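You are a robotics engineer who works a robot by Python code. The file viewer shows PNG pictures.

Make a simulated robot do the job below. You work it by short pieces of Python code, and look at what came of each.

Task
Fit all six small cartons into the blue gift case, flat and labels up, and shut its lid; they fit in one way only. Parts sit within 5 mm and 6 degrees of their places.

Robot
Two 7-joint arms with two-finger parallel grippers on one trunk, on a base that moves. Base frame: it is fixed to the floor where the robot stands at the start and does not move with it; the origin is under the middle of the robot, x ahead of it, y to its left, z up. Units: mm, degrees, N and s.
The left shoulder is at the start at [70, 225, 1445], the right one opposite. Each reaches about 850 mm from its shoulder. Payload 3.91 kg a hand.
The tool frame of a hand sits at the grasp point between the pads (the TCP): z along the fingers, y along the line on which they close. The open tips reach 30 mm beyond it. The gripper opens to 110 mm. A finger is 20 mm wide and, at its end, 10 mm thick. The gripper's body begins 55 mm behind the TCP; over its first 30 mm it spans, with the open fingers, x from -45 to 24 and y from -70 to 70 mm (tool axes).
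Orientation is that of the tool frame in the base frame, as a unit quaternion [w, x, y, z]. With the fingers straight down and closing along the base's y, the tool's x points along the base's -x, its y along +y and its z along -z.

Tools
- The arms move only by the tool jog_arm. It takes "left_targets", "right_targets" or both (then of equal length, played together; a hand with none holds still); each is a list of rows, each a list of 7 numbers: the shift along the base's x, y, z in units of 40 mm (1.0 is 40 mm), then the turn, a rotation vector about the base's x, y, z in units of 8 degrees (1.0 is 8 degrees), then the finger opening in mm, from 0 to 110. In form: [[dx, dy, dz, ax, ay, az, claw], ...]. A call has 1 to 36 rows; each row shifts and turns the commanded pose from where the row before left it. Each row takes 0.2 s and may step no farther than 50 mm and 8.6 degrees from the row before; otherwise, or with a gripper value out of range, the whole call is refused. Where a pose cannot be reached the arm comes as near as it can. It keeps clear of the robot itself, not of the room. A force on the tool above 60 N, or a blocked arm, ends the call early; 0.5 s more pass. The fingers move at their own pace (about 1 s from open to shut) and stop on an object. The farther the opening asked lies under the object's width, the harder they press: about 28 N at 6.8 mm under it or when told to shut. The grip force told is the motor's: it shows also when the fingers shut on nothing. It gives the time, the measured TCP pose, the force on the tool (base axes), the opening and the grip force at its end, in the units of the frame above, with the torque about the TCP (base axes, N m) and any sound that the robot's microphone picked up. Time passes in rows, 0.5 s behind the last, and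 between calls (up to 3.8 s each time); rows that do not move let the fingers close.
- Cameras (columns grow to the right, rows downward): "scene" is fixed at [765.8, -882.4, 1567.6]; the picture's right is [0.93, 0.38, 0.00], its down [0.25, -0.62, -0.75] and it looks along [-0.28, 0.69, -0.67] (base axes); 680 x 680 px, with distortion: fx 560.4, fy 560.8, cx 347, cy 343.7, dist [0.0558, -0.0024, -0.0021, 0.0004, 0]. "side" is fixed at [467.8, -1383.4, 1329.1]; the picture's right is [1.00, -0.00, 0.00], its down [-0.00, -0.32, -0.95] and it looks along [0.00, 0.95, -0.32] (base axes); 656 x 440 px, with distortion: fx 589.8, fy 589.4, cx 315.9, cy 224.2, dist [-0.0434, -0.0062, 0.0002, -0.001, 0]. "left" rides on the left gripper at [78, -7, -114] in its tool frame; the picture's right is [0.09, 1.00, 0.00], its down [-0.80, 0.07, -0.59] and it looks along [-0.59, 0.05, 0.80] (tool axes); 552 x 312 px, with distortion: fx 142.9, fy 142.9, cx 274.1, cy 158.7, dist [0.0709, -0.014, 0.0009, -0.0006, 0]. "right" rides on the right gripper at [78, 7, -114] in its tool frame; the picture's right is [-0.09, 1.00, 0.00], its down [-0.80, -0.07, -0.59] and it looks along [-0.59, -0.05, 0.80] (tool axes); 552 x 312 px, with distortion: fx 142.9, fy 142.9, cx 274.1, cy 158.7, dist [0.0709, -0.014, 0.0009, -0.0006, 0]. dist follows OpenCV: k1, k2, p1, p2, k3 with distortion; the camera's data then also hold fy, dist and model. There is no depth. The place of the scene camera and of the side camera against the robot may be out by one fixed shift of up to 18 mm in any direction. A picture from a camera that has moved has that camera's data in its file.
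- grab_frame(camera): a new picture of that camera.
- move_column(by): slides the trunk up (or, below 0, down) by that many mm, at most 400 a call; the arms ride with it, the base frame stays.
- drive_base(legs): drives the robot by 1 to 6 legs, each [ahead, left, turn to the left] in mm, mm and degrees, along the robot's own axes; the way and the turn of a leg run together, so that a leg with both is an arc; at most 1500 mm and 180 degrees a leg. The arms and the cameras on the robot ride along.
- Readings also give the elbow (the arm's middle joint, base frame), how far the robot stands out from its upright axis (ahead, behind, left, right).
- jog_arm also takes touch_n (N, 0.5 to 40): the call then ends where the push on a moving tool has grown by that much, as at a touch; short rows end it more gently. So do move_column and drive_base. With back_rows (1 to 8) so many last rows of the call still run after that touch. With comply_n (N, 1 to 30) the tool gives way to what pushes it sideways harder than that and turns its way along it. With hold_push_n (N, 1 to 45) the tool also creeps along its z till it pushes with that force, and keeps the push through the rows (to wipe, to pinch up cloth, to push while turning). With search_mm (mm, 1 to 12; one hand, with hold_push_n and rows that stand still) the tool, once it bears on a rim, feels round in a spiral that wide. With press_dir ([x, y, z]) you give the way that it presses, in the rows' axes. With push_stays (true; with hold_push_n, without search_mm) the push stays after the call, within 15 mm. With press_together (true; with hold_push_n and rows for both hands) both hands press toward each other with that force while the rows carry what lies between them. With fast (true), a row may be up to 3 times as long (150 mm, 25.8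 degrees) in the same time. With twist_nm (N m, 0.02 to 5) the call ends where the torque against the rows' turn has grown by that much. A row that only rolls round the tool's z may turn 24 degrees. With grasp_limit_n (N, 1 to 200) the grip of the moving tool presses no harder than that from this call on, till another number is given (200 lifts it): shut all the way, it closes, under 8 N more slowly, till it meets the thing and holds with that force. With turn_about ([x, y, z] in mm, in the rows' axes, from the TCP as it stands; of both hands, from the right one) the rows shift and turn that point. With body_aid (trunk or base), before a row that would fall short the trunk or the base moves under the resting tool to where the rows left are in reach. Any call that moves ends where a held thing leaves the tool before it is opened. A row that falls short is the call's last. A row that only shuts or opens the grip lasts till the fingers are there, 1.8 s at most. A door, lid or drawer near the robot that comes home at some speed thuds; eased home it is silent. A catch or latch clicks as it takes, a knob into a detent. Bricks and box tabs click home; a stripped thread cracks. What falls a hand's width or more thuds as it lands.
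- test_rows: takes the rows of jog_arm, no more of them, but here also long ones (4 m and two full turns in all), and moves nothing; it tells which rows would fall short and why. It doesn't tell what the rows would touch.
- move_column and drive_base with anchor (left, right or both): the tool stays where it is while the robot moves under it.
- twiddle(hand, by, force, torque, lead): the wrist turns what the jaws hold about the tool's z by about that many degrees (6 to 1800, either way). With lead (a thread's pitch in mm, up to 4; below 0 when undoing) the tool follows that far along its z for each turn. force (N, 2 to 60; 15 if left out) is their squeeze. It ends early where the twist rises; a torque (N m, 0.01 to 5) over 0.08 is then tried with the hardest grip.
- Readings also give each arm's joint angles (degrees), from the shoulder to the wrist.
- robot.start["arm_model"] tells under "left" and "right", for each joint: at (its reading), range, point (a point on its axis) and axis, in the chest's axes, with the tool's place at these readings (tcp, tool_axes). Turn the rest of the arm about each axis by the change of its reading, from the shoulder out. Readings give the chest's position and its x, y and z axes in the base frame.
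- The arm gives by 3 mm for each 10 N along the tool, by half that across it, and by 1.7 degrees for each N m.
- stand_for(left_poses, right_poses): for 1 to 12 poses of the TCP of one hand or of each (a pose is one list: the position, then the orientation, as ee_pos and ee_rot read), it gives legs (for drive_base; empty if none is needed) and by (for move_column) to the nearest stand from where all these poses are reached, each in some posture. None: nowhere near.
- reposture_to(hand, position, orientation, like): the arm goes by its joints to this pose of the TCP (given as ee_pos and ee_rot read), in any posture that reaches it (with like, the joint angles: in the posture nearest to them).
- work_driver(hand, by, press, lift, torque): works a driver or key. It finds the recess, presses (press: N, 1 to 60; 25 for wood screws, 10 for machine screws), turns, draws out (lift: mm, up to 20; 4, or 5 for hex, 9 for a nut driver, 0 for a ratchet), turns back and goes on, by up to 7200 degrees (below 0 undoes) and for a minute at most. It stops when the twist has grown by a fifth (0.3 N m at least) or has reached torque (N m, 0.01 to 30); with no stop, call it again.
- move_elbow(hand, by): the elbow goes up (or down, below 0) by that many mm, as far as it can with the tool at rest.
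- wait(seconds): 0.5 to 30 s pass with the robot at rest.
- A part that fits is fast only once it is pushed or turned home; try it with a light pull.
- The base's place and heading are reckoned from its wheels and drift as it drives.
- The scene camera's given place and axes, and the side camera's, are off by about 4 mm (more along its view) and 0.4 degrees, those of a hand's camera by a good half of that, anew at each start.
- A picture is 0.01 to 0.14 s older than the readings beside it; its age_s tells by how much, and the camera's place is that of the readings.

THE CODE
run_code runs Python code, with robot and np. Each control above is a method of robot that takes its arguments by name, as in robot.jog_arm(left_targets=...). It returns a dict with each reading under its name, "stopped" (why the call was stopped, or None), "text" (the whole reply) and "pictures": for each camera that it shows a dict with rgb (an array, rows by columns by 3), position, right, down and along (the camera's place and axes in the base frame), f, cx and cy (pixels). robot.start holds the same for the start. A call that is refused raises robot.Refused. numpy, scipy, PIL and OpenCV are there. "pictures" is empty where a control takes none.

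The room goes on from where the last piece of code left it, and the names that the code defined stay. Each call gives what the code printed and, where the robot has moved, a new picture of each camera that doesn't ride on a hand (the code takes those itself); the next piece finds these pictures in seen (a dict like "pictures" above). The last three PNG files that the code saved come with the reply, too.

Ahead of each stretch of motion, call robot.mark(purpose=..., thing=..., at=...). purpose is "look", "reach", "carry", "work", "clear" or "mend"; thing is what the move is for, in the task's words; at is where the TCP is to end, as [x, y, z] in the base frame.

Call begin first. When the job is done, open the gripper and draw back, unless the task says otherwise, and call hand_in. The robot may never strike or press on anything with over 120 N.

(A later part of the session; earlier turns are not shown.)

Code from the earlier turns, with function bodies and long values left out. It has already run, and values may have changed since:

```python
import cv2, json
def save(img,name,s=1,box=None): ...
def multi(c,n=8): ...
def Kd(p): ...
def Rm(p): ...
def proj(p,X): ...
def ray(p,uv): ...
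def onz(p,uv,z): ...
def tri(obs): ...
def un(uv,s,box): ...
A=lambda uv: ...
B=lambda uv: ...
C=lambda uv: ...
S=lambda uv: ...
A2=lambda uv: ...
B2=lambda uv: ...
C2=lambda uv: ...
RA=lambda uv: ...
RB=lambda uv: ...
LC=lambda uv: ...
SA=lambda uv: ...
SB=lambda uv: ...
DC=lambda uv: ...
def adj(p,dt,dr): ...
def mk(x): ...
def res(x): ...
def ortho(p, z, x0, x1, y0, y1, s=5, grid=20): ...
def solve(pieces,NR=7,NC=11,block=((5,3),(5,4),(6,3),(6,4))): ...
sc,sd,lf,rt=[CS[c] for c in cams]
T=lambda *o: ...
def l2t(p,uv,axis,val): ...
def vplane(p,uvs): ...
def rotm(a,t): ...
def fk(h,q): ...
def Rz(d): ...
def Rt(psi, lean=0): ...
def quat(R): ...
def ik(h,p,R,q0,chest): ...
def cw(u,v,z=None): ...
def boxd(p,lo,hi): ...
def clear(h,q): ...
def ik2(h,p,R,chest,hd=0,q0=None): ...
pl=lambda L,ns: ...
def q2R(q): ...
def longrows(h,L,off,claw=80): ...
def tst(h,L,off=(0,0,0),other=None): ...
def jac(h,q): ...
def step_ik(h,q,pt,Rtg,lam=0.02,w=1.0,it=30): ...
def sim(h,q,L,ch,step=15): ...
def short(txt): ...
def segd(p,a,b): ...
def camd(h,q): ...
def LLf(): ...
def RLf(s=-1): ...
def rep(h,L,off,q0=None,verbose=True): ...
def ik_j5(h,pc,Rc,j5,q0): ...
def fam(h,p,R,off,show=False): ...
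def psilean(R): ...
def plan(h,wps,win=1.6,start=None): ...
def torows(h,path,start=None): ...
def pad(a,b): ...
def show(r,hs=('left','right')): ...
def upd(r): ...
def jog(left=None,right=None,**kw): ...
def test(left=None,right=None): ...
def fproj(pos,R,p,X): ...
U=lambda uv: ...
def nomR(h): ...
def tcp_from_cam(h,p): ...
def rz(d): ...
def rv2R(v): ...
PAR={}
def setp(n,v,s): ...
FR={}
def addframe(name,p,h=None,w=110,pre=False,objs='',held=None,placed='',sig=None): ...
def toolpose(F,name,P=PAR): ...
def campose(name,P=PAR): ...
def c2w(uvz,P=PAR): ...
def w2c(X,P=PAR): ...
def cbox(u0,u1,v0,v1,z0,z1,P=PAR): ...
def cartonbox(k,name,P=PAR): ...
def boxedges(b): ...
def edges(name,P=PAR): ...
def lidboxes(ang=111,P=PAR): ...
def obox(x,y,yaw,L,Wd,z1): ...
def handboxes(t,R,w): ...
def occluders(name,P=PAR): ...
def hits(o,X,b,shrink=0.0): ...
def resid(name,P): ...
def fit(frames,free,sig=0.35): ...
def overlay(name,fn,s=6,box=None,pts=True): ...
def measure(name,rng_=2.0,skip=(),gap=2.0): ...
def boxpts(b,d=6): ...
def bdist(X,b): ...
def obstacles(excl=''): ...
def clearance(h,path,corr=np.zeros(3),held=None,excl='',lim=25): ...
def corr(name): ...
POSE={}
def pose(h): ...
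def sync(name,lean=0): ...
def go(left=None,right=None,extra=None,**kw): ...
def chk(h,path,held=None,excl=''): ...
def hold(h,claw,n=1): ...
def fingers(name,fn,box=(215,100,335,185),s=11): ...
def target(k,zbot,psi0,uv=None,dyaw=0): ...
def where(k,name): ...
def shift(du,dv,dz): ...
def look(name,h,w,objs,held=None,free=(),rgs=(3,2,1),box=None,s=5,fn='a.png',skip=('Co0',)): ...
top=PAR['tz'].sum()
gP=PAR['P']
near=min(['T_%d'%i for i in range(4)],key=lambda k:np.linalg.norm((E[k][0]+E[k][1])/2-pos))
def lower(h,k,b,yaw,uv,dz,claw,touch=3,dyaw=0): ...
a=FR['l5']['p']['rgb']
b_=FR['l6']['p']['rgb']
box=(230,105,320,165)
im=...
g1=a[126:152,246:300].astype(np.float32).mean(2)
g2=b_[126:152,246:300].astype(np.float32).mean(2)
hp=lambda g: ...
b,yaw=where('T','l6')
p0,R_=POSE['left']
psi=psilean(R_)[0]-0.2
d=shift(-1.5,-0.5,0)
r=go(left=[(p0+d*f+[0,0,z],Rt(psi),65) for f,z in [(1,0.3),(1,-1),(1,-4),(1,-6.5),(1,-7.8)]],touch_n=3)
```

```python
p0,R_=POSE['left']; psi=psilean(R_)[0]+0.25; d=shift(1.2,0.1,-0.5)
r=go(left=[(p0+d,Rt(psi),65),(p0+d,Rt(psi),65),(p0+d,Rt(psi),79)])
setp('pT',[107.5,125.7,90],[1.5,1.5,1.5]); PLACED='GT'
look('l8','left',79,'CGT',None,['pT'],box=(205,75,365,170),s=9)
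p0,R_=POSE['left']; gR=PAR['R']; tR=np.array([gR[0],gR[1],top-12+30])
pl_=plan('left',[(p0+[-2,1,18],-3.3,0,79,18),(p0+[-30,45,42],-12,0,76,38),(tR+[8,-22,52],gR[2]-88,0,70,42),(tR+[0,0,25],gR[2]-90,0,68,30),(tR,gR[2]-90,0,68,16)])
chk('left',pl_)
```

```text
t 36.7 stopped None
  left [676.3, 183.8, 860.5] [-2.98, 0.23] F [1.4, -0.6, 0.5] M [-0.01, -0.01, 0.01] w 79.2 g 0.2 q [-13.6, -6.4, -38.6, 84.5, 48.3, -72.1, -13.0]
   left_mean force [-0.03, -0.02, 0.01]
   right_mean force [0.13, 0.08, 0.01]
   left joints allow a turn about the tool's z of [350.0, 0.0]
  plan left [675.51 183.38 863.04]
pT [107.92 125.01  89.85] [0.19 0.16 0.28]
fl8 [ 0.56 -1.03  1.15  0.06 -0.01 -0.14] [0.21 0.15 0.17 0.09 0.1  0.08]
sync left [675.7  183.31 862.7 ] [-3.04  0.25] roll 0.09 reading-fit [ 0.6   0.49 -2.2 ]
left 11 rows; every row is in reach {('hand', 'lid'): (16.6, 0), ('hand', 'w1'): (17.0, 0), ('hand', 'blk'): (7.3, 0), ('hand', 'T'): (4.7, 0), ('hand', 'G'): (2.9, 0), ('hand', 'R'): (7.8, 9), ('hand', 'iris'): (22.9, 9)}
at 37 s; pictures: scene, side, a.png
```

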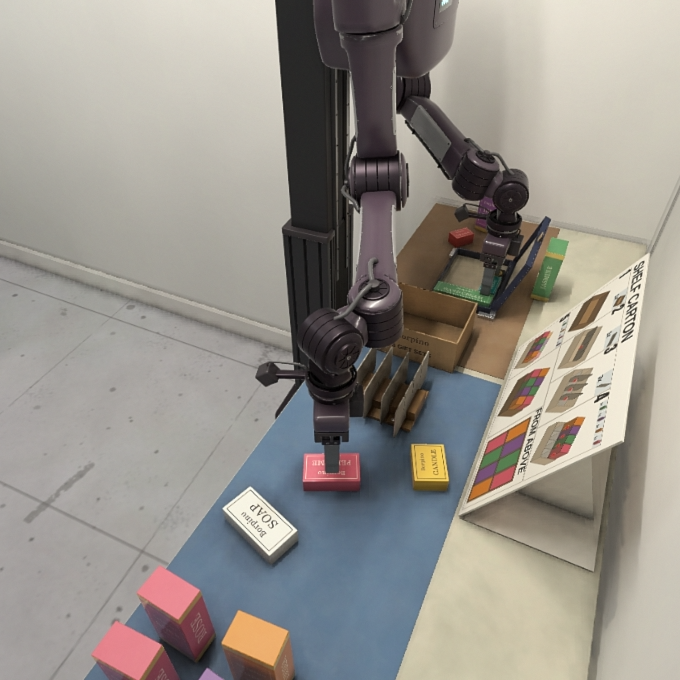

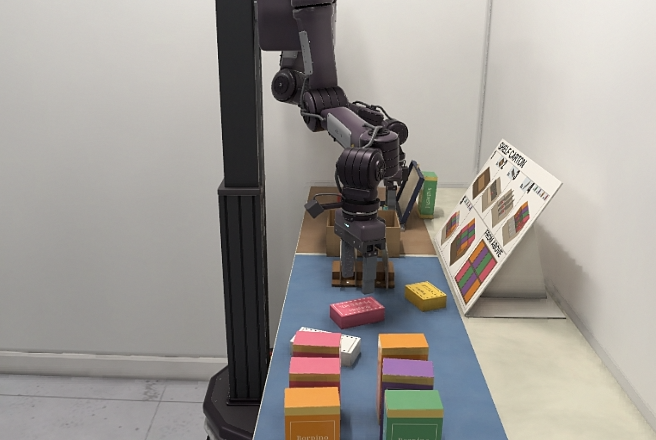

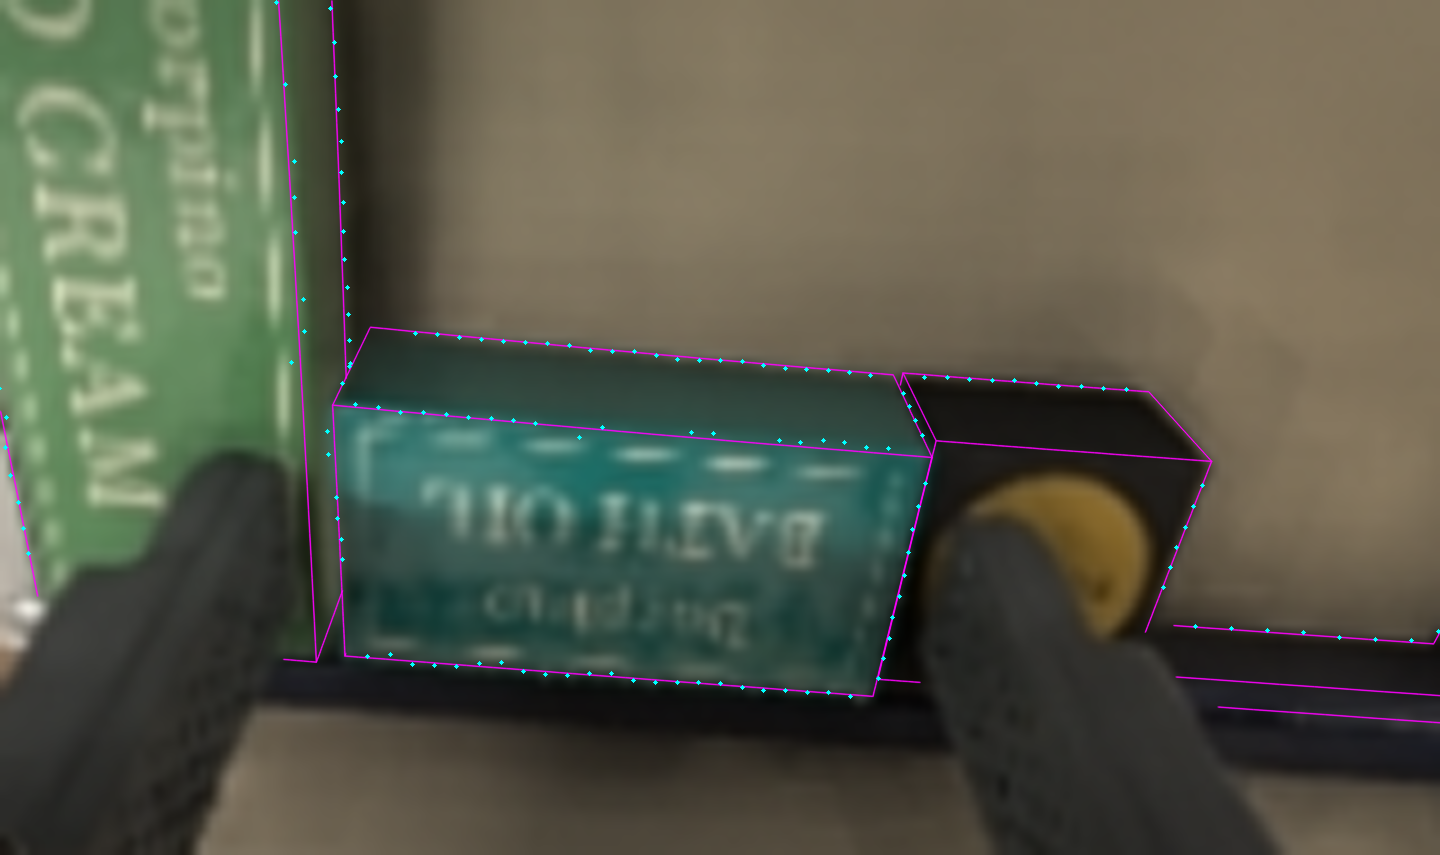

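```python
robot.mark(purpose='reach',thing='red small carton (lip balm)',at=list(map(float,tR)))
r=go(left=pl_)
look('l9','left',68,'R',rgs=(4,2,1),box=(170,40,380,200),s=6)
```

```text
t 39.4 stopped None
  left [566.2, 379.4, 843.2] [-41.69, 0.12] F [-0.2, 0.7, -0.2] M [0.04, 0.0, 0.02] w 67.9 g 0.1 q [-44.6, -1.2, -3.7, 106.8, 8.0, -61.9, -47.2]
   left joints allow a turn about the tool's z of [270.0, -20.0]
  plan left [565.21 379.56 844.92]
fl9 [ 0.7   0.33 -0.02 -0.05 -0.06  0.03] [0.27 0.2  0.45 0.12 0.12 0.12]
sync left [565.13 378.79 843.94] [-41.72  -0.02] roll 0.27 reading-fit [ 1.07  0.61 -0.74]
at 39 s; pictures: scene, side, a.png
```

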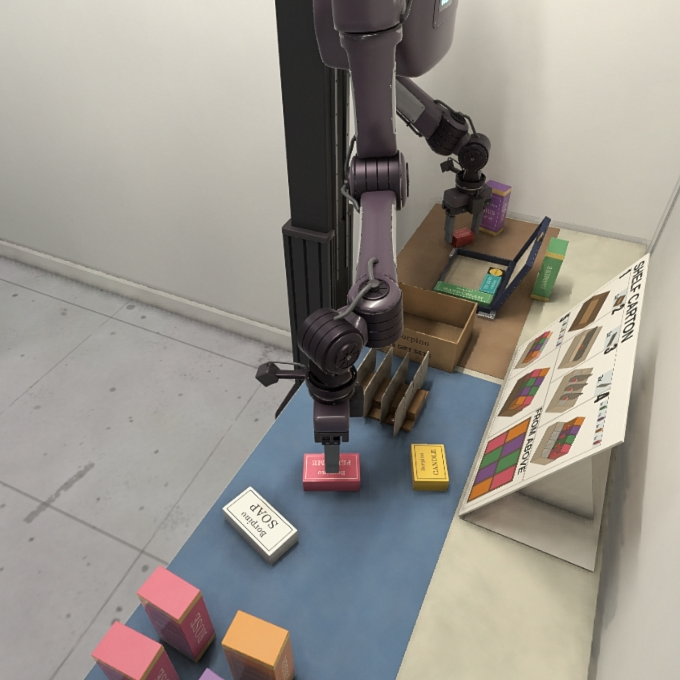

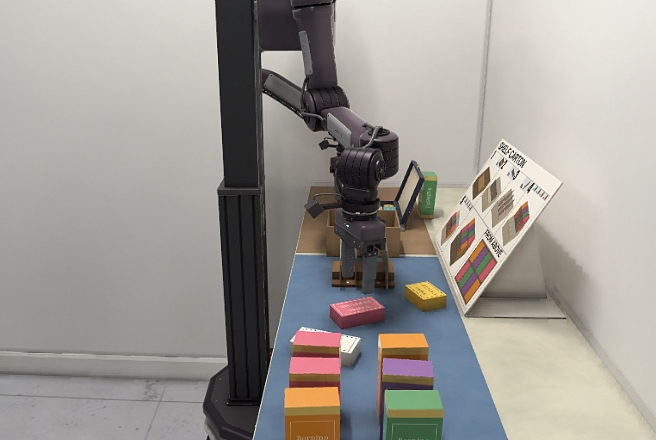

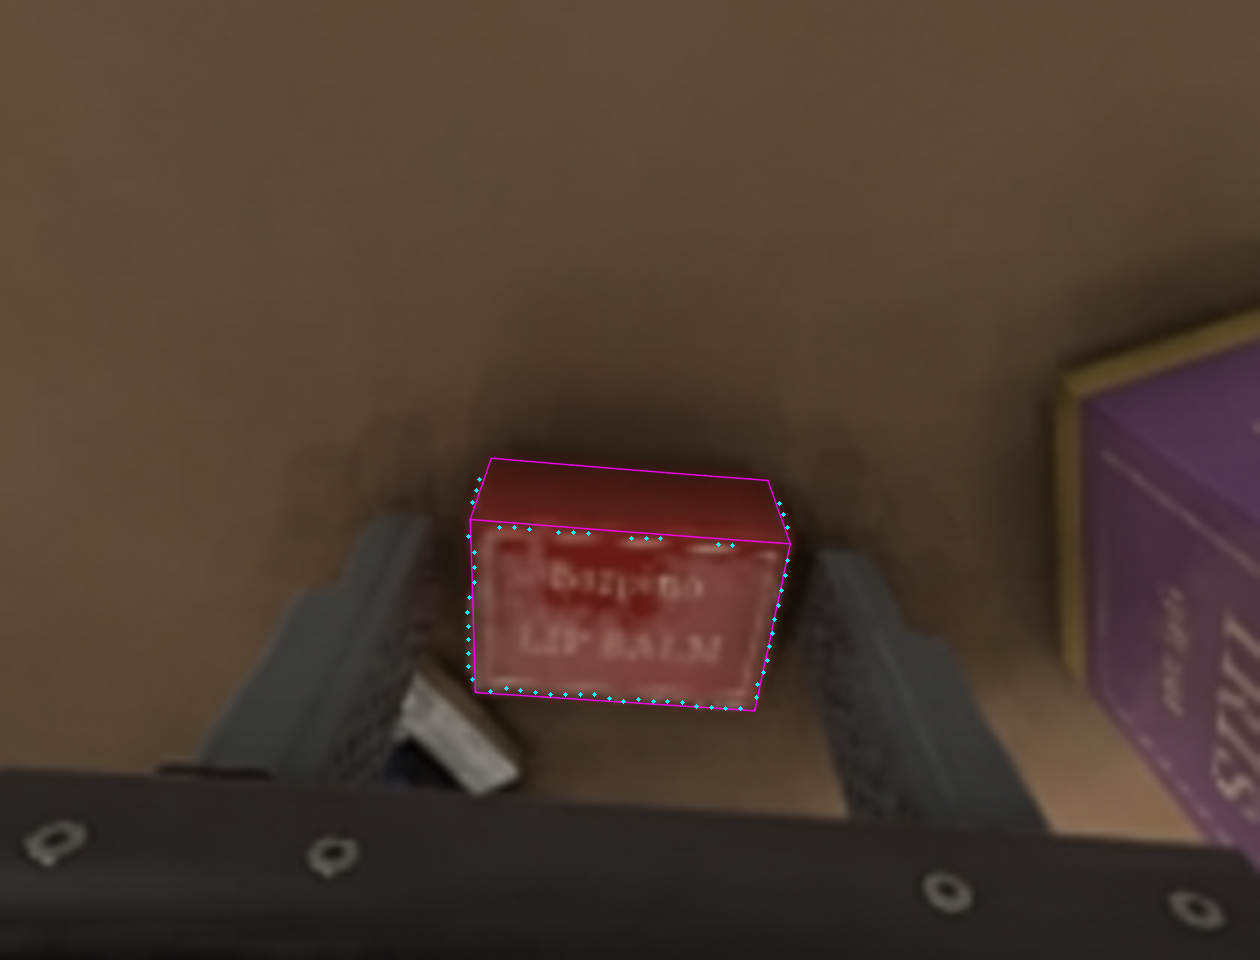

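```python
r=go(left=hold('left',47))
setp('hR',[0.3,0,12.8,90,0],[2,1,1.0,0.7,0.5])
t,psi=target('R',813,-3,uv=(69.5,81.3)); p0=POSE['left'][0]; ps0=psilean(POSE['left'][1])[0]
pl_=plan('left',[(p0+[0,0,20],ps0,0,47,16),(p0+[6,-18,48],ps0+6,0,47,32),(t+[-12,25,36],psi-3,0,47,40),(t+[-3,0,22],psi,0,47,28),(t,psi,0,47,14)])
c_=clearance('left',pl_,held='R'); tx=test(left=torows('left',pl_)); print(c_,tx); assert 'every row' in tx and min(v[0] for v in c_.values())>3
robot.mark(purpose='carry',thing='red small carton (lip balm) into the gift case',at=list(map(float,t+[3.5,0,-8])))
r=go(left=pl_)
look('l10','left',52,'CGTR','R',['hR'],box=(140,0,440,200),s=4.7,skip=('Co0','R_3','T_3')); where('R','l10')
```

```text
t 40.7 stopped None
  left [565.9, 379.3, 843.5] [-41.58, -0.03] F [0.1, -0.3, 1.1] M [0.05, 0.02, 0.04] w 51.5 g 16.2 q [-44.7, -1.6, -3.2, 106.9, 7.2, -61.8, -47.1]
   left_mean force [-0.03, 0.0, 0.72]
   right_mean force [-0.33, 0.07, -0.07]
   left joints allow a turn about the tool's z of [270.0, -20.0]
  plan left [565.13 378.79 843.94]
{('hand', 'iris'): (23.7, 0), ('load', 'w0'): (22.1, 2), ('load', 'w2'): (22.1, 2), ('load', 'blk'): (4.3, 10), ('load', 'T'): (4.6, 10), ('hand', 'T'): (11.3, 10), ('hand', 'blk'): (11.0, 10)} every row is in reach
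t 43.4 stopped None
  left [640.6, 229.6, 857.6] [-3.09, 0.12] F [-0.4, 0.0, 0.3] M [-0.01, 0.02, -0.02] w 51.5 g 15.9 q [-23.5, -4.3, -32.5, 93.1, 47.8, -68.4, -19.8]
   left joints allow a turn about the tool's z of [350.0, 0.0]
  plan left [639.2  229.94 857.79]
hR [ 0.62  0.32 12.45 90.01  0.18] [0.37 0.19 0.57 0.46 0.49]
fl10 [0.61 0.33 0.98 0.13 0.01 0.04] [0.18 0.17 0.15 0.1  0.1  0.08]
sync left [641.16 229.79 859.08] [-3.1   0.03] roll 0.31 reading-fit [-0.56 -0.19 -1.48]
R bottom centre [ 71.04  80.79 813.93] yaw err -0.02 u 54.05 88.02 v 54.74 106.84 z [814.1 814.  813.7 813.9]
at 43 s; pictures: scene, side, a.png
```

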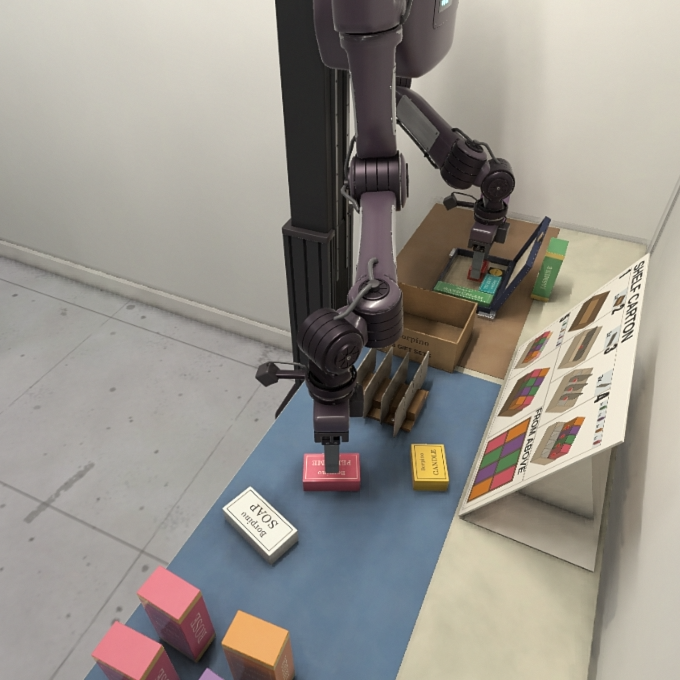

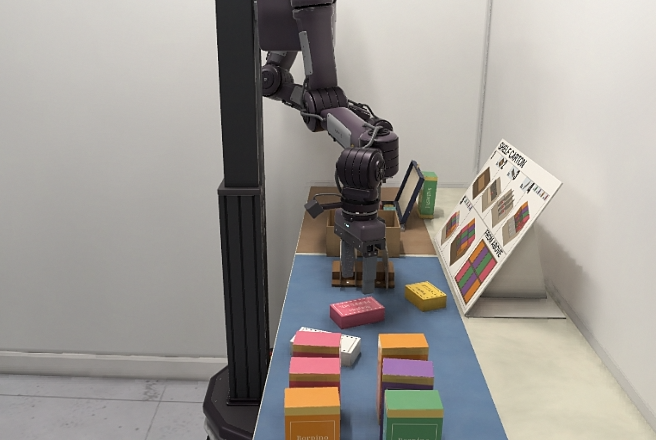

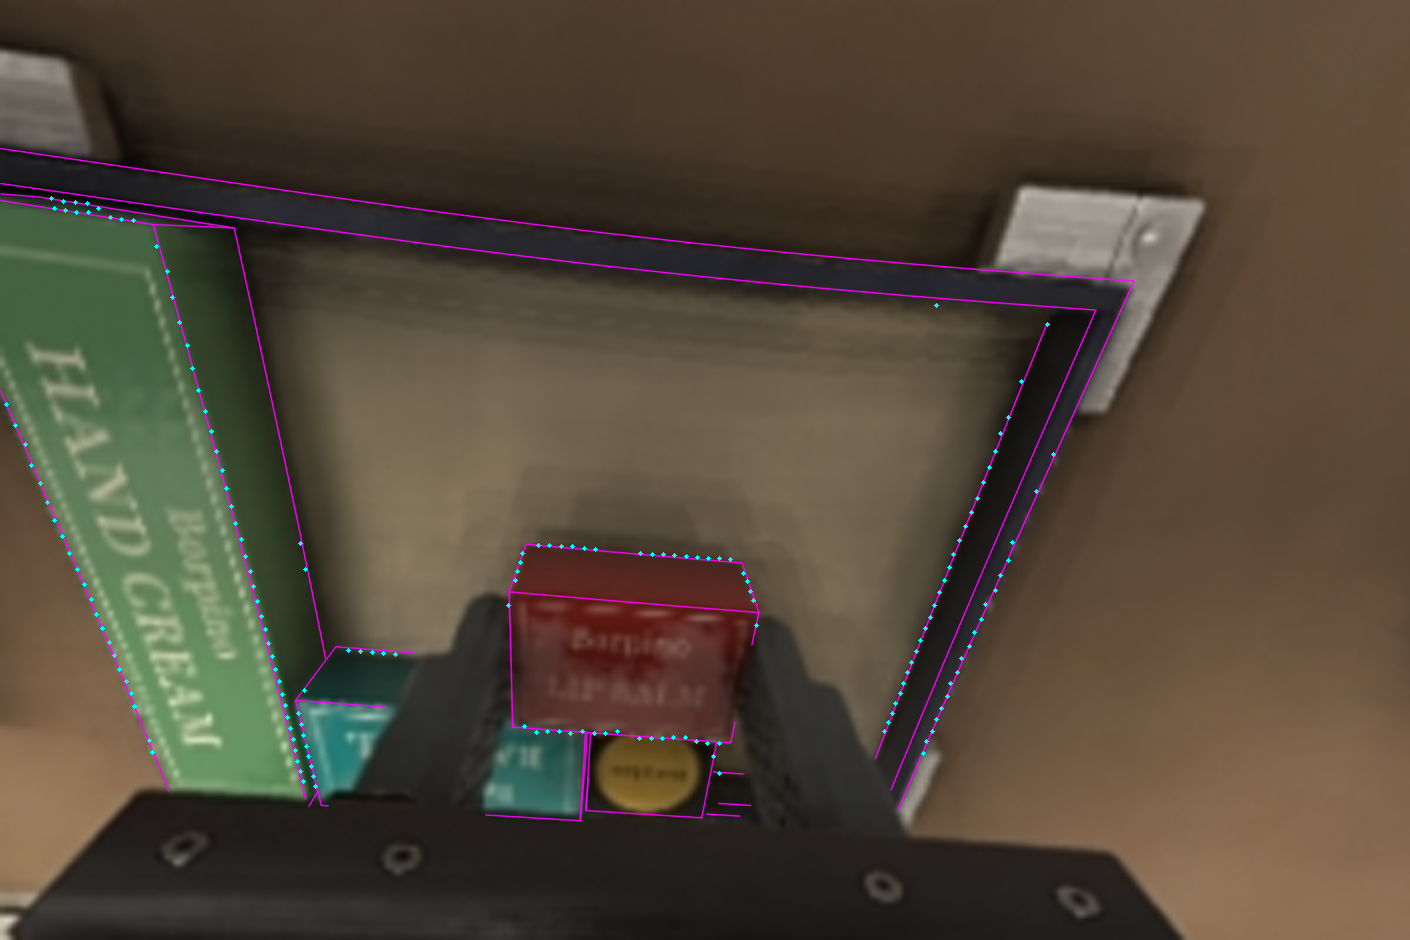

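```python
b,yaw=where('R','l10')
r=lower('left','R',b,yaw,(73.1,81.2),-9.3,47,touch=3)
look('l11','left',52,'CGTR','R',[],box=(140,0,440,200),s=4.7,skip=('Co0','R_3','T_3')); where('R','l11')
```

```text
R bottom centre [ 71.04  80.79 813.93] yaw err -0.02 u 54.05 88.02 v 54.74 106.84 z [814.1 814.  813.7 813.9]
t 45.1 stopped None
  left [642.6, 230.1, 846.4] [-3.09, 0.12] F [-0.2, 0.0, 0.9] M [0.02, 0.01, 0.02] w 51.5 g 16.0 q [-23.3, -5.7, -30.7, 91.0, 45.3, -66.8, -19.2]
   left joints allow a turn about the tool's z of [350.0, 0.0]
  plan left [643.2  229.27 849.78]
fl11 [-1.56 -1.31  0.39  0.07 -0.12  0.05] [0.15 0.16 0.13 0.1  0.1  0.07]
sync left [641.49 229.8  849.19] [-3.12 -0.1 ] roll 0.24 reading-fit [ 1.11  0.3  -2.79]
R bottom centre [ 71.47  80.82 804.04] yaw err -0.04 u 54.48 88.47 v 54.77 106.87 z [804.2 804.1 803.9 804. ]
at 45 s; pictures: scene, side, a.png
```

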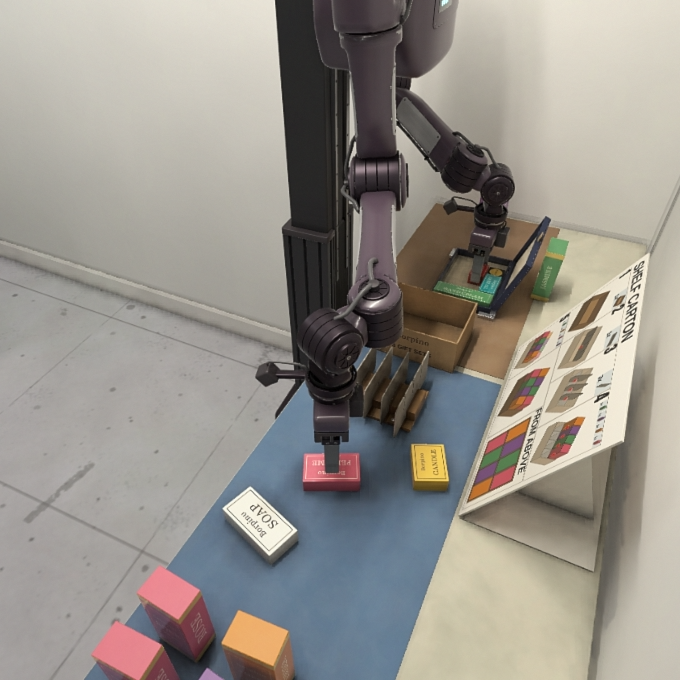

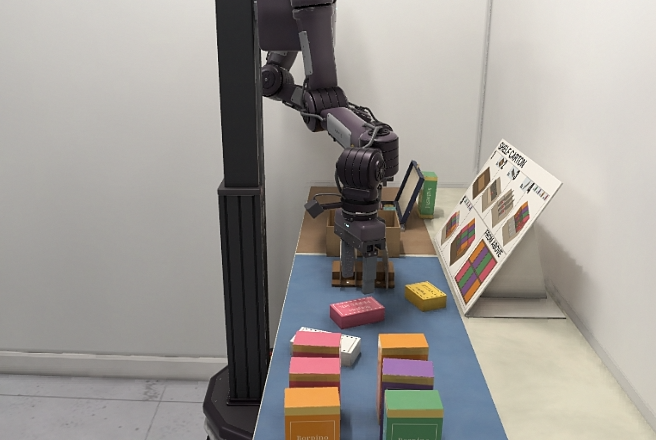

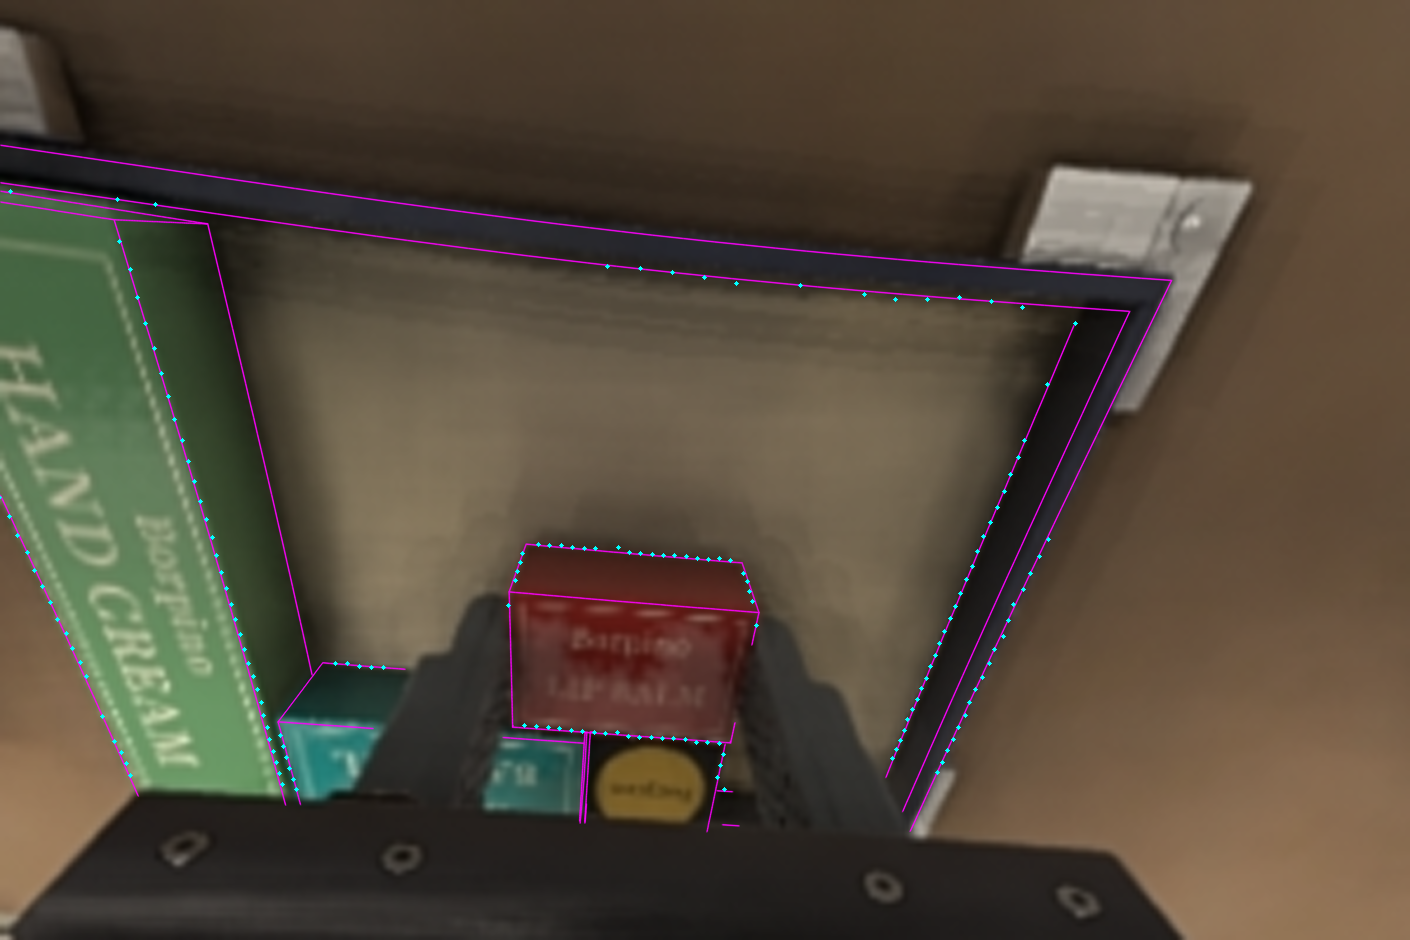

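```python
p0,R_=POSE['left']; d=shift(1.5,0.3,0.4)
r=go(left=[(p0+d,R_,47),(p0+d,R_,47),(p0+d,R_,62)])
setp('pR',[73,81.1,90],[1.5,1.5,1.5]); PLACED='GTR'
look('l12','left',62,'CGTR',None,['pR'],box=(140,0,440,200),s=4.7,skip=('Co0','R_3','T_3'))
p0,R_=POSE['left']
pl_=plan('left',[(p0+[0,0,24],-3.1,0,62,18),(p0+[-15,30,70],-10,0,62,38),([590,370,975],-30,0,62,42),([580,425,990],-35,0,62,35)])
chk('left',pl_)
sync('r7'); tP=np.array([gP[0],gP[1],top-8.5+30]); gP=PAR['P']; print(gP,tP)
fit(['r7'],['fr7']); sync('r7'); tP=np.array([gP[0],gP[1],top-8.5+30])
pr_=plan('right',[(tP+[0,0,22],gP[2],0,68,20),(tP,gP[2],0,68,14)])
chk('right',pr_)
```

```text
t 46.3 stopped None
  left [643.8, 229.9, 848.2] [-3.09, 0.23] F [-0.4, -0.1, -0.7] M [0.02, 0.02, 0.01] w 62.3 g 0.0 q [-23.1, -5.7, -30.7, 90.7, 45.5, -66.9, -19.2]
   left_mean force [-0.18, -0.3, 0.6]
   right_mean force [0.26, 0.06, 0.13]
   left joints allow a turn about the tool's z of [350.0, 0.0]
  plan left [642.98 229.41 849.59]
pR [71.04 81.24 88.59] [0.22 0.19 0.49]
fl12 [-0.05  0.77  1.94  0.09 -0.15 -0.06] [0.15 0.17 0.14 0.1  0.1  0.08]
sync left [642.   229.85 848.65] [-3.06  0.03] roll 0.37 reading-fit [ 1.8   0.05 -0.45]
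left 10 rows; every row is in reach {('hand', 'blk'): (9.6, 0), ('hand', 'R'): (3.9, 1), ('hand', 'T'): (8.4, 0)}
sync right [ 542.67 -392.37  898.25] [23.53  0.29] roll 0.36 reading-fit [ 1.83 -2.33  1.45]
[ 543.02 -395.24   23.21] [ 542.36 -394.94  848.42]
sync right [ 543.56 -392.45  898.23] [23.54  0.28] roll 0.35 reading-fit [ 0.94 -2.25  1.47]
right 5 rows; every row is in reach {('hand', 'P'): (7.8, 3)}
at 46 s; pictures: scene, side, a.png
```

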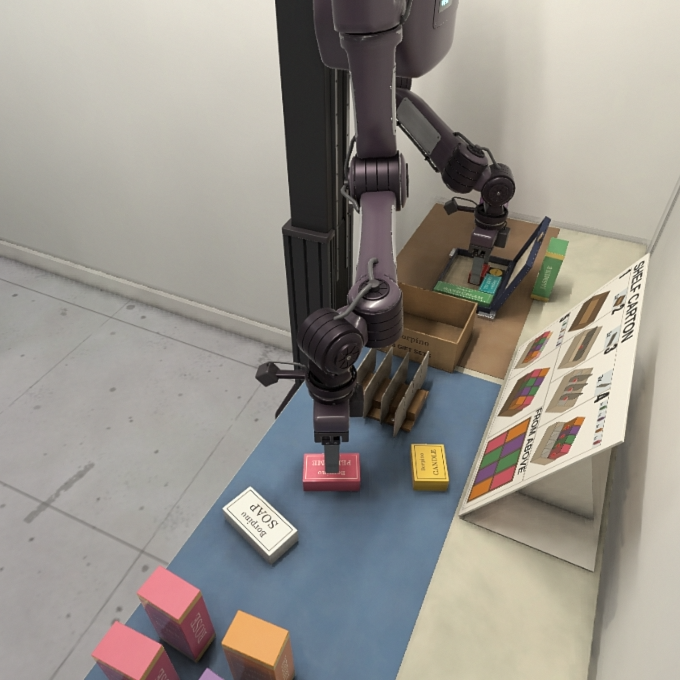

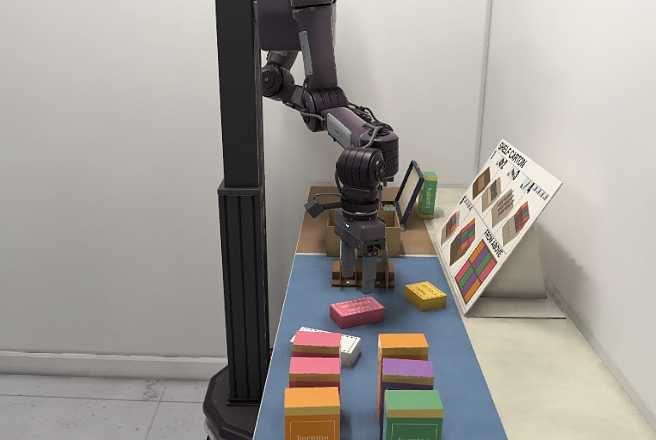

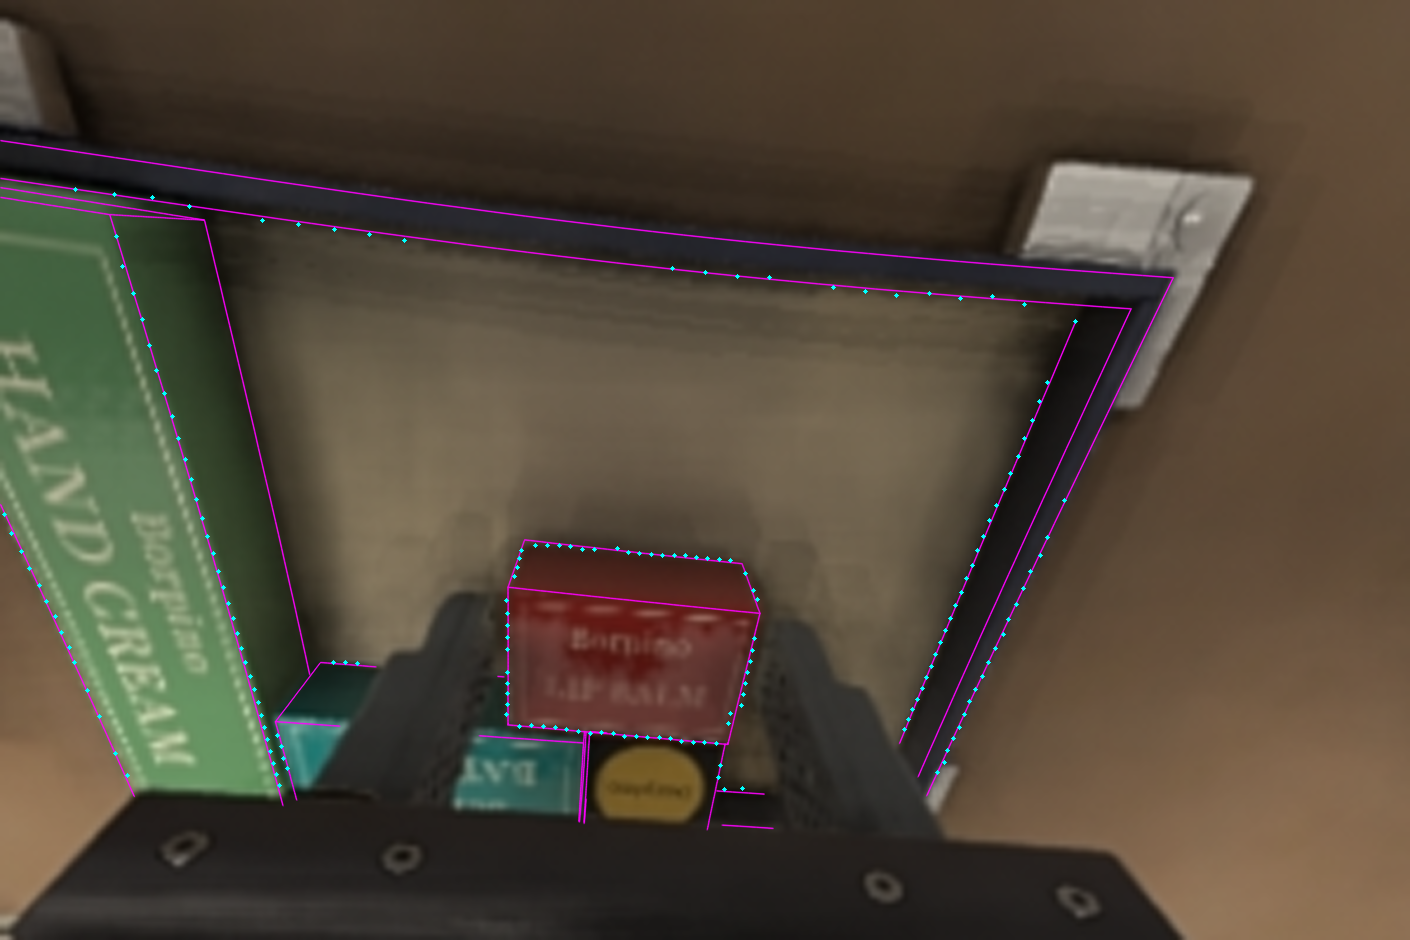

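```python
PAR['pR'][2]=89.5; PAR['pR'][0]=71.8
robot.mark(purpose='reach',thing='pink small carton (perfume); left hand draws back',at=list(map(float,tP)))
n=len(pl_)-len(pr_)
r=go(left=pl_,right=hold('right',70,n)+pr_)
look('r8','right',68,'P',rgs=(4,2,1),box=(170,40,380,200),s=6)
print('depth',top-(POSE['right'][0][2]-30),PAR['P'])
```

```text
t 49.0 stopped None
  left [582.3, 426.0, 991.0] [-34.69, 0.08] F [-0.2, -0.8, -0.4] M [0.02, 0.01, 0.05] w 62.3 g 0.0 q [-49.1, -3.8, -1.6, 133.9, 34.2, -83.8, -70.8]
  right [544.0, -398.4, 850.4] [23.18, 0.27] F [0.5, 1.0, -0.3] M [0.05, -0.01, -0.02] w 67.9 g 0.1 q [11.3, -0.1, 80.5, 74.1, 40.5, -72.1, -142.3]
   left joints allow a turn about the tool's z of [100.0, -270.0]
   right joints allow a turn about the tool's z of [360.0, -220.0]
  plan left [580. 425. 990.]
  plan right [ 543.02 -395.24  848.42]
fr8 [ 0.55  2.3  -0.72 -0.01  0.05  0.14] [0.13 0.11 0.44 0.12 0.12 0.1 ]
sync right [ 543.09 -394.68  849.25] [23.24  0.2 ] roll 0.38 reading-fit [ 0.91 -3.72  1.15]
depth 7.678534778797484 [ 543.02 -395.24   23.21]
at 49 s; pictures: scene, side, a.png
```

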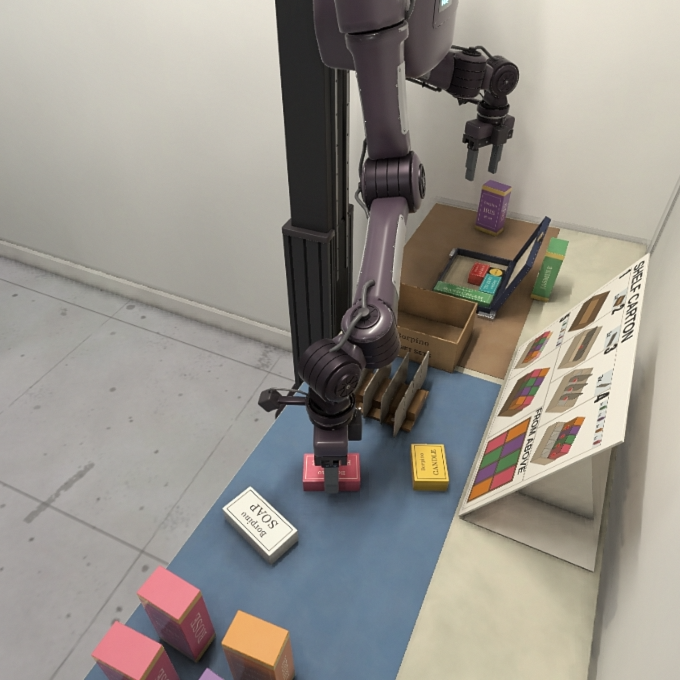

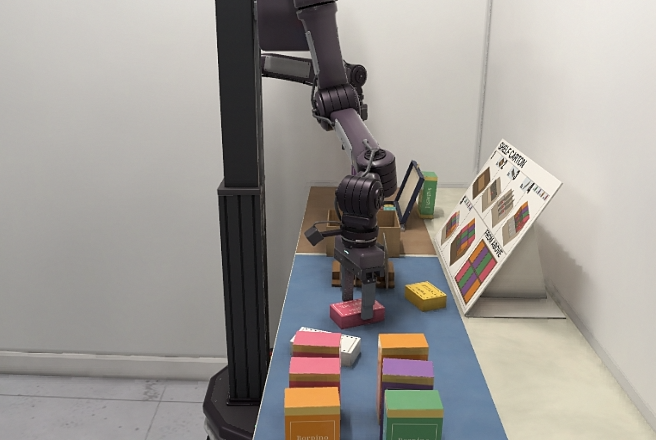

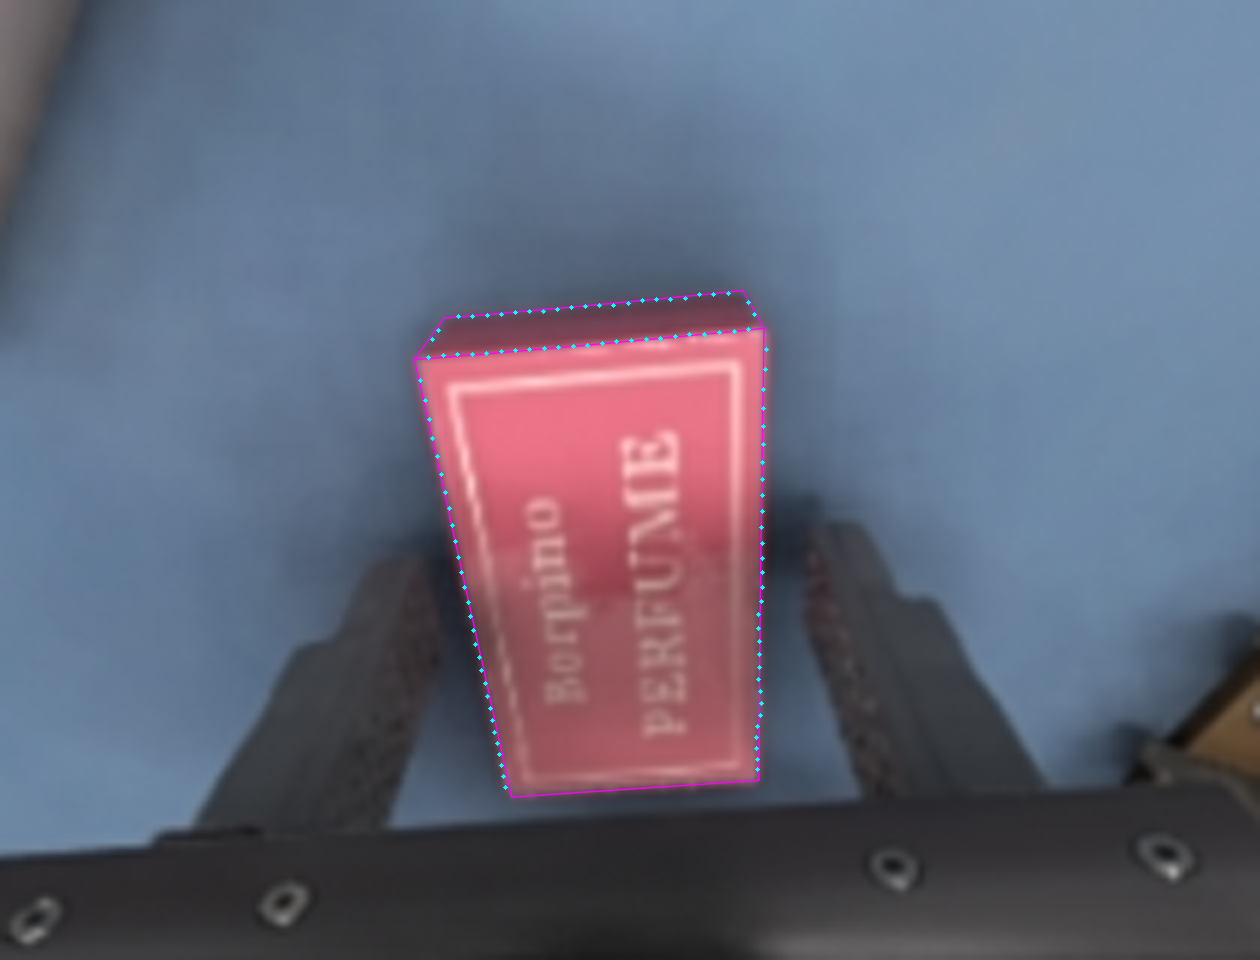

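```python
p0,R_=POSE['right']; t=p0+[0,-0.4,-0.8]
r=go(right=[(t,R_,60),(t,R_,47)])
setp('hP',[0,0,8.3,0,0],[2,1,0.8,0.7,0.5])
addframe('r9',multi('right'),'right',52,False,'P',held='P',placed=PLACED)
for rg in (3,2,1): measure('r9',rg); sd_=fit(['r9'],['hP'])
print(PAR['hP'],sd_)
p0=POSE['right'][0]; opts={}
for ps in (177,-3):
    t,psi=target('P',837,ps,uv=(45.3,135.3)); f=lambda a:23+(psi-23)*a
    opts[ps]=plan('right',[(p0+[0,0,22],23.2,0,47,16),(p0+[18,15,85],f(.1),0,47,40),([600,-290,955],f(.3),0,47,45),([640,-130,958],f(.55),0,47,45),([635,40,955],f(.85),0,47,45),(t+[2,-25,45],psi,0,47,42),(t+[0,0,16],psi,0,47,30),(t,psi,0,47,14)])
    chk('right',opts[ps],held='P')
```

```text
t 50.2 stopped None
  right [543.3, -397.9, 850.1] [23.18, 0.27] F [0.6, 0.0, -0.3] M [-0.01, -0.04, -0.01] w 52.1 g 21.6 q [11.4, -0.1, 80.6, 73.9, 40.3, -71.7, -142.2]
   right joints allow a turn about the tool's z of [360.0, -220.0]
  plan right [ 543.09 -395.08  848.45]
[ 0.01 -0.06  8.9   0.28 -0.63] {'hP': array([0.13, 0.1 , 0.42, 0.17, 0.31])}
right 25 rows; every row is in reach {('load', 'rack'): (19.2, 6), ('load', 'box'): (19.9, 19), ('load', 'R'): (4.6, 24), ('load', 'T'): (4.5, 24), ('load', 'G'): (4.6, 24), ('load', 'w0'): (17.6, 24), ('load', 'blk'): (22.2, 24), ('hand', 'R'): (23.3, 24), ('hand', 'G'): (23.3, 24)}
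right 20 rows; every row is in reach {('load', 'rack'): (22.4, 5), ('load', 'box'): (22.4, 14), ('load', 'R'): (5.2, 19), ('load', 'T'): (5.4, 19), ('load', 'G'): (4.3, 19), ('load', 'w0'): (16.6, 19), ('load', 'blk'): (22.6, 19), ('hand', 'R'): (23.3, 19), ('hand', 'G'): (23.3, 19)}
at 50 s; pictures: scene, side
```

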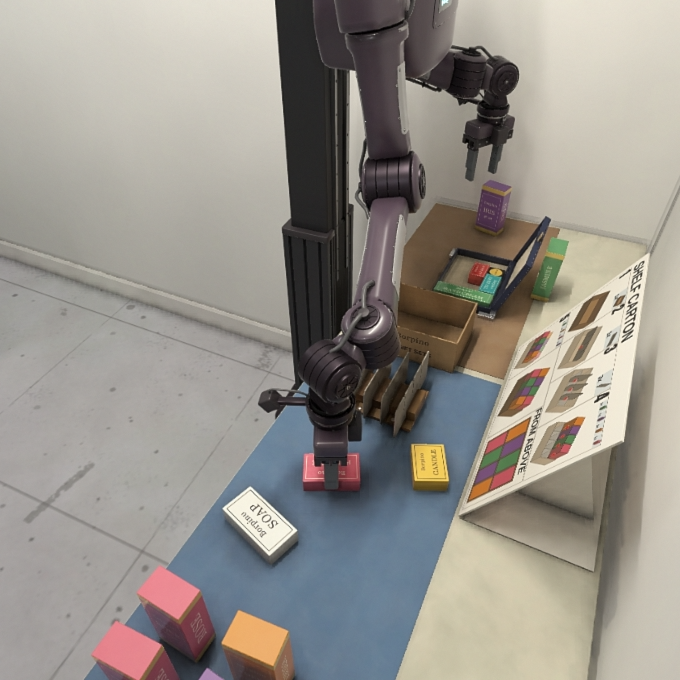

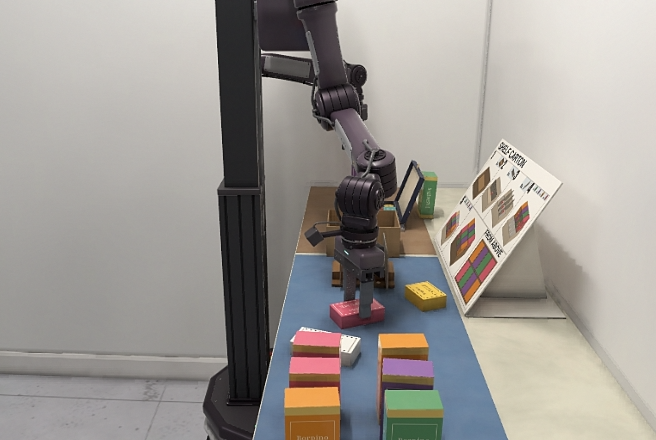

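```python
for a,b in [((363,570),(810,997)),((497,612),(925,1000)),((625,655),(1040,1005)),((788,648),(1150,980))]: print(T((sc,SA(a)),(sd,DC(b))))
print(onz(sc,[(347,388),(394,420)],882))
t,psi=target('P',837,-3,uv=(45.3,135.3))
path=opts[-3]+[(t+[0,0,-24],Rt(psi),47)]
rows=torows('right',path)+longrows2 if False else torows('right',path+[(t+[0,0,60],Rt(psi),60),(np.array([640,-130,940.]),Rt(-10),60),(np.array([560,-400,935.]),Rt(-20),60),(np.array([481,-518,890.]),Rt(-21.6),60),(np.array([481,-518,846.]),Rt(-21.6),60)])
print(test(right=rows))
```

```text
(array([ 527.17, -143.83,  878.68]), [array([0.3, 0.3]), array([-0.3, -0.2])])
(array([ 559.55, -144.38,  877.64]), [array([0.1, 0.2]), array([-0.1, -0.1])])
(array([ 591.09, -147.03,  877.24]), [array([0.3, 0.3]), array([-0.3, -0.2])])
(array([ 623.98, -131.93,  878.76]), [array([-0., -0.]), array([0., 0.])])
[[ 525.24 -276.59  882.  ]
 [ 620.01 -312.93  882.  ]]
right hand would fall short: row 23 (row 23: the arm would meet the robot's body; short by 11.0 mm and 0.0 degrees; another posture of the arm reaches the last pose; with body_aid the robot looks for a place from which the rows are in reach)
at 50 s; pictures: scene, side
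```

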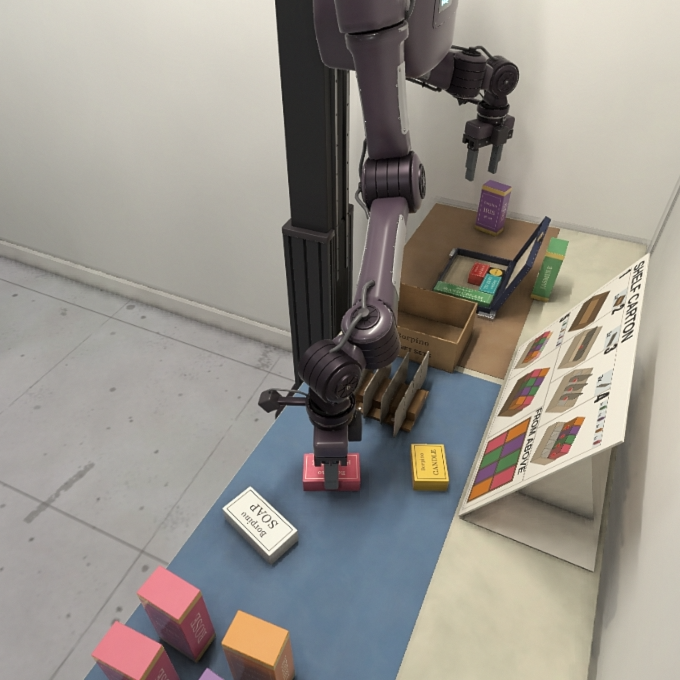

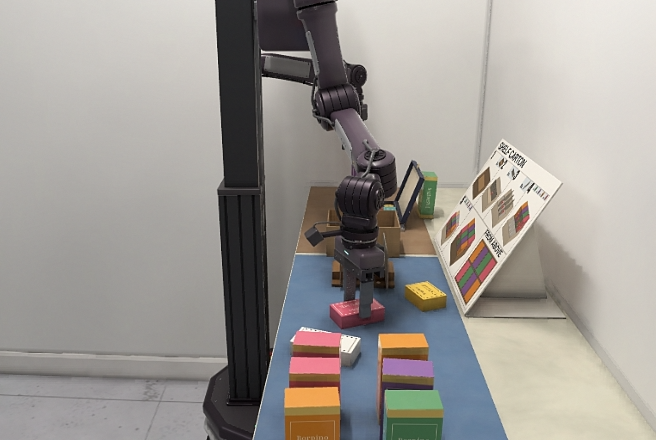

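```python
f=lambda a:23+(psi-23)*a
path=plan('right',[(p0+[0,0,22],23.2,0,47,16),(p0+[18,15,85],f(.1),0,47,40),([600,-290,958],f(.3),-3,47,45),([640,-130,962],f(.55),-6,47,45),([635,40,958],f(.85),-3,47,45),(t+[2,-25,47],psi,0,47,42),(t+[0,0,16],psi,0,47,30),(t,psi,0,47,14)])
c_=clearance('right',path,held='P'); tx=test(right=torows('right',path+[(t+[0,0,-24],Rt(psi),47)])); print(c_,tx); assert 'every row' in tx
robot.mark(purpose='carry',thing='pink small carton (perfume) into the gift case',at=list(map(float,t+[0,0,-22])))
r=go(right=path)
setp('hP',PAR['hP']*[1,1,1,0.5,0.3],[1,0.7,0.7,0.5,0.6])
look('r10','right',52,'CGTRP','P',['hP','pR','pG'],box=(140,0,470,200),s=4.3); where('P','r10')
```

```text
{('load', 'rack'): (24.8, 6), ('load', 'box'): (24.0, 14), ('load', 'R'): (5.2, 19), ('load', 'T'): (5.4, 19), ('load', 'G'): (4.3, 19), ('load', 'w0'): (16.6, 19), ('load', 'blk'): (22.6, 19), ('hand', 'R'): (23.3, 19), ('hand', 'G'): (23.3, 19)} every row is in reach
t 57.5 stopped None
  right [611.0, 173.7, 886.1] [-2.75, 0.35] F [-0.2, 0.1, -1.4] M [-0.02, -0.03, 0.01] w 52.3 g 21.9 q [-3.5, 16.4, -52.4, 96.7, -41.2, -78.7, 97.5]
   right joints allow a turn about the tool's z of [190.0, -360.0]
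  plan right [611.53 177.42 885.69]
hP [ 0.09 -0.09  9.22  0.27 -0.57] [0.17 0.13 0.49 0.21 0.41]
pR [72.59 80.99 90.47] [0.3  0.29 0.83]
pG [ 63.52 179.3   -0.24] [0.31 0.51 0.45]
fr10 [-0.74 -0.07 -0.05  0.    0.04 -0.04] [0.27 0.33 0.46 0.11 0.11 0.1 ]
sync right [610.92 174.19 886.23] [-2.75  0.26] roll 0.16 reading-fit [ 0.08 -0.49 -0.13]
P bottom centre [ 44.52 138.45 837.85] yaw err 0.06 u 0.48 88.57 v 112.26 164.64 z [837.5 837.7 838.2 838. ]
at 58 s; pictures: scene, side, a.png
```

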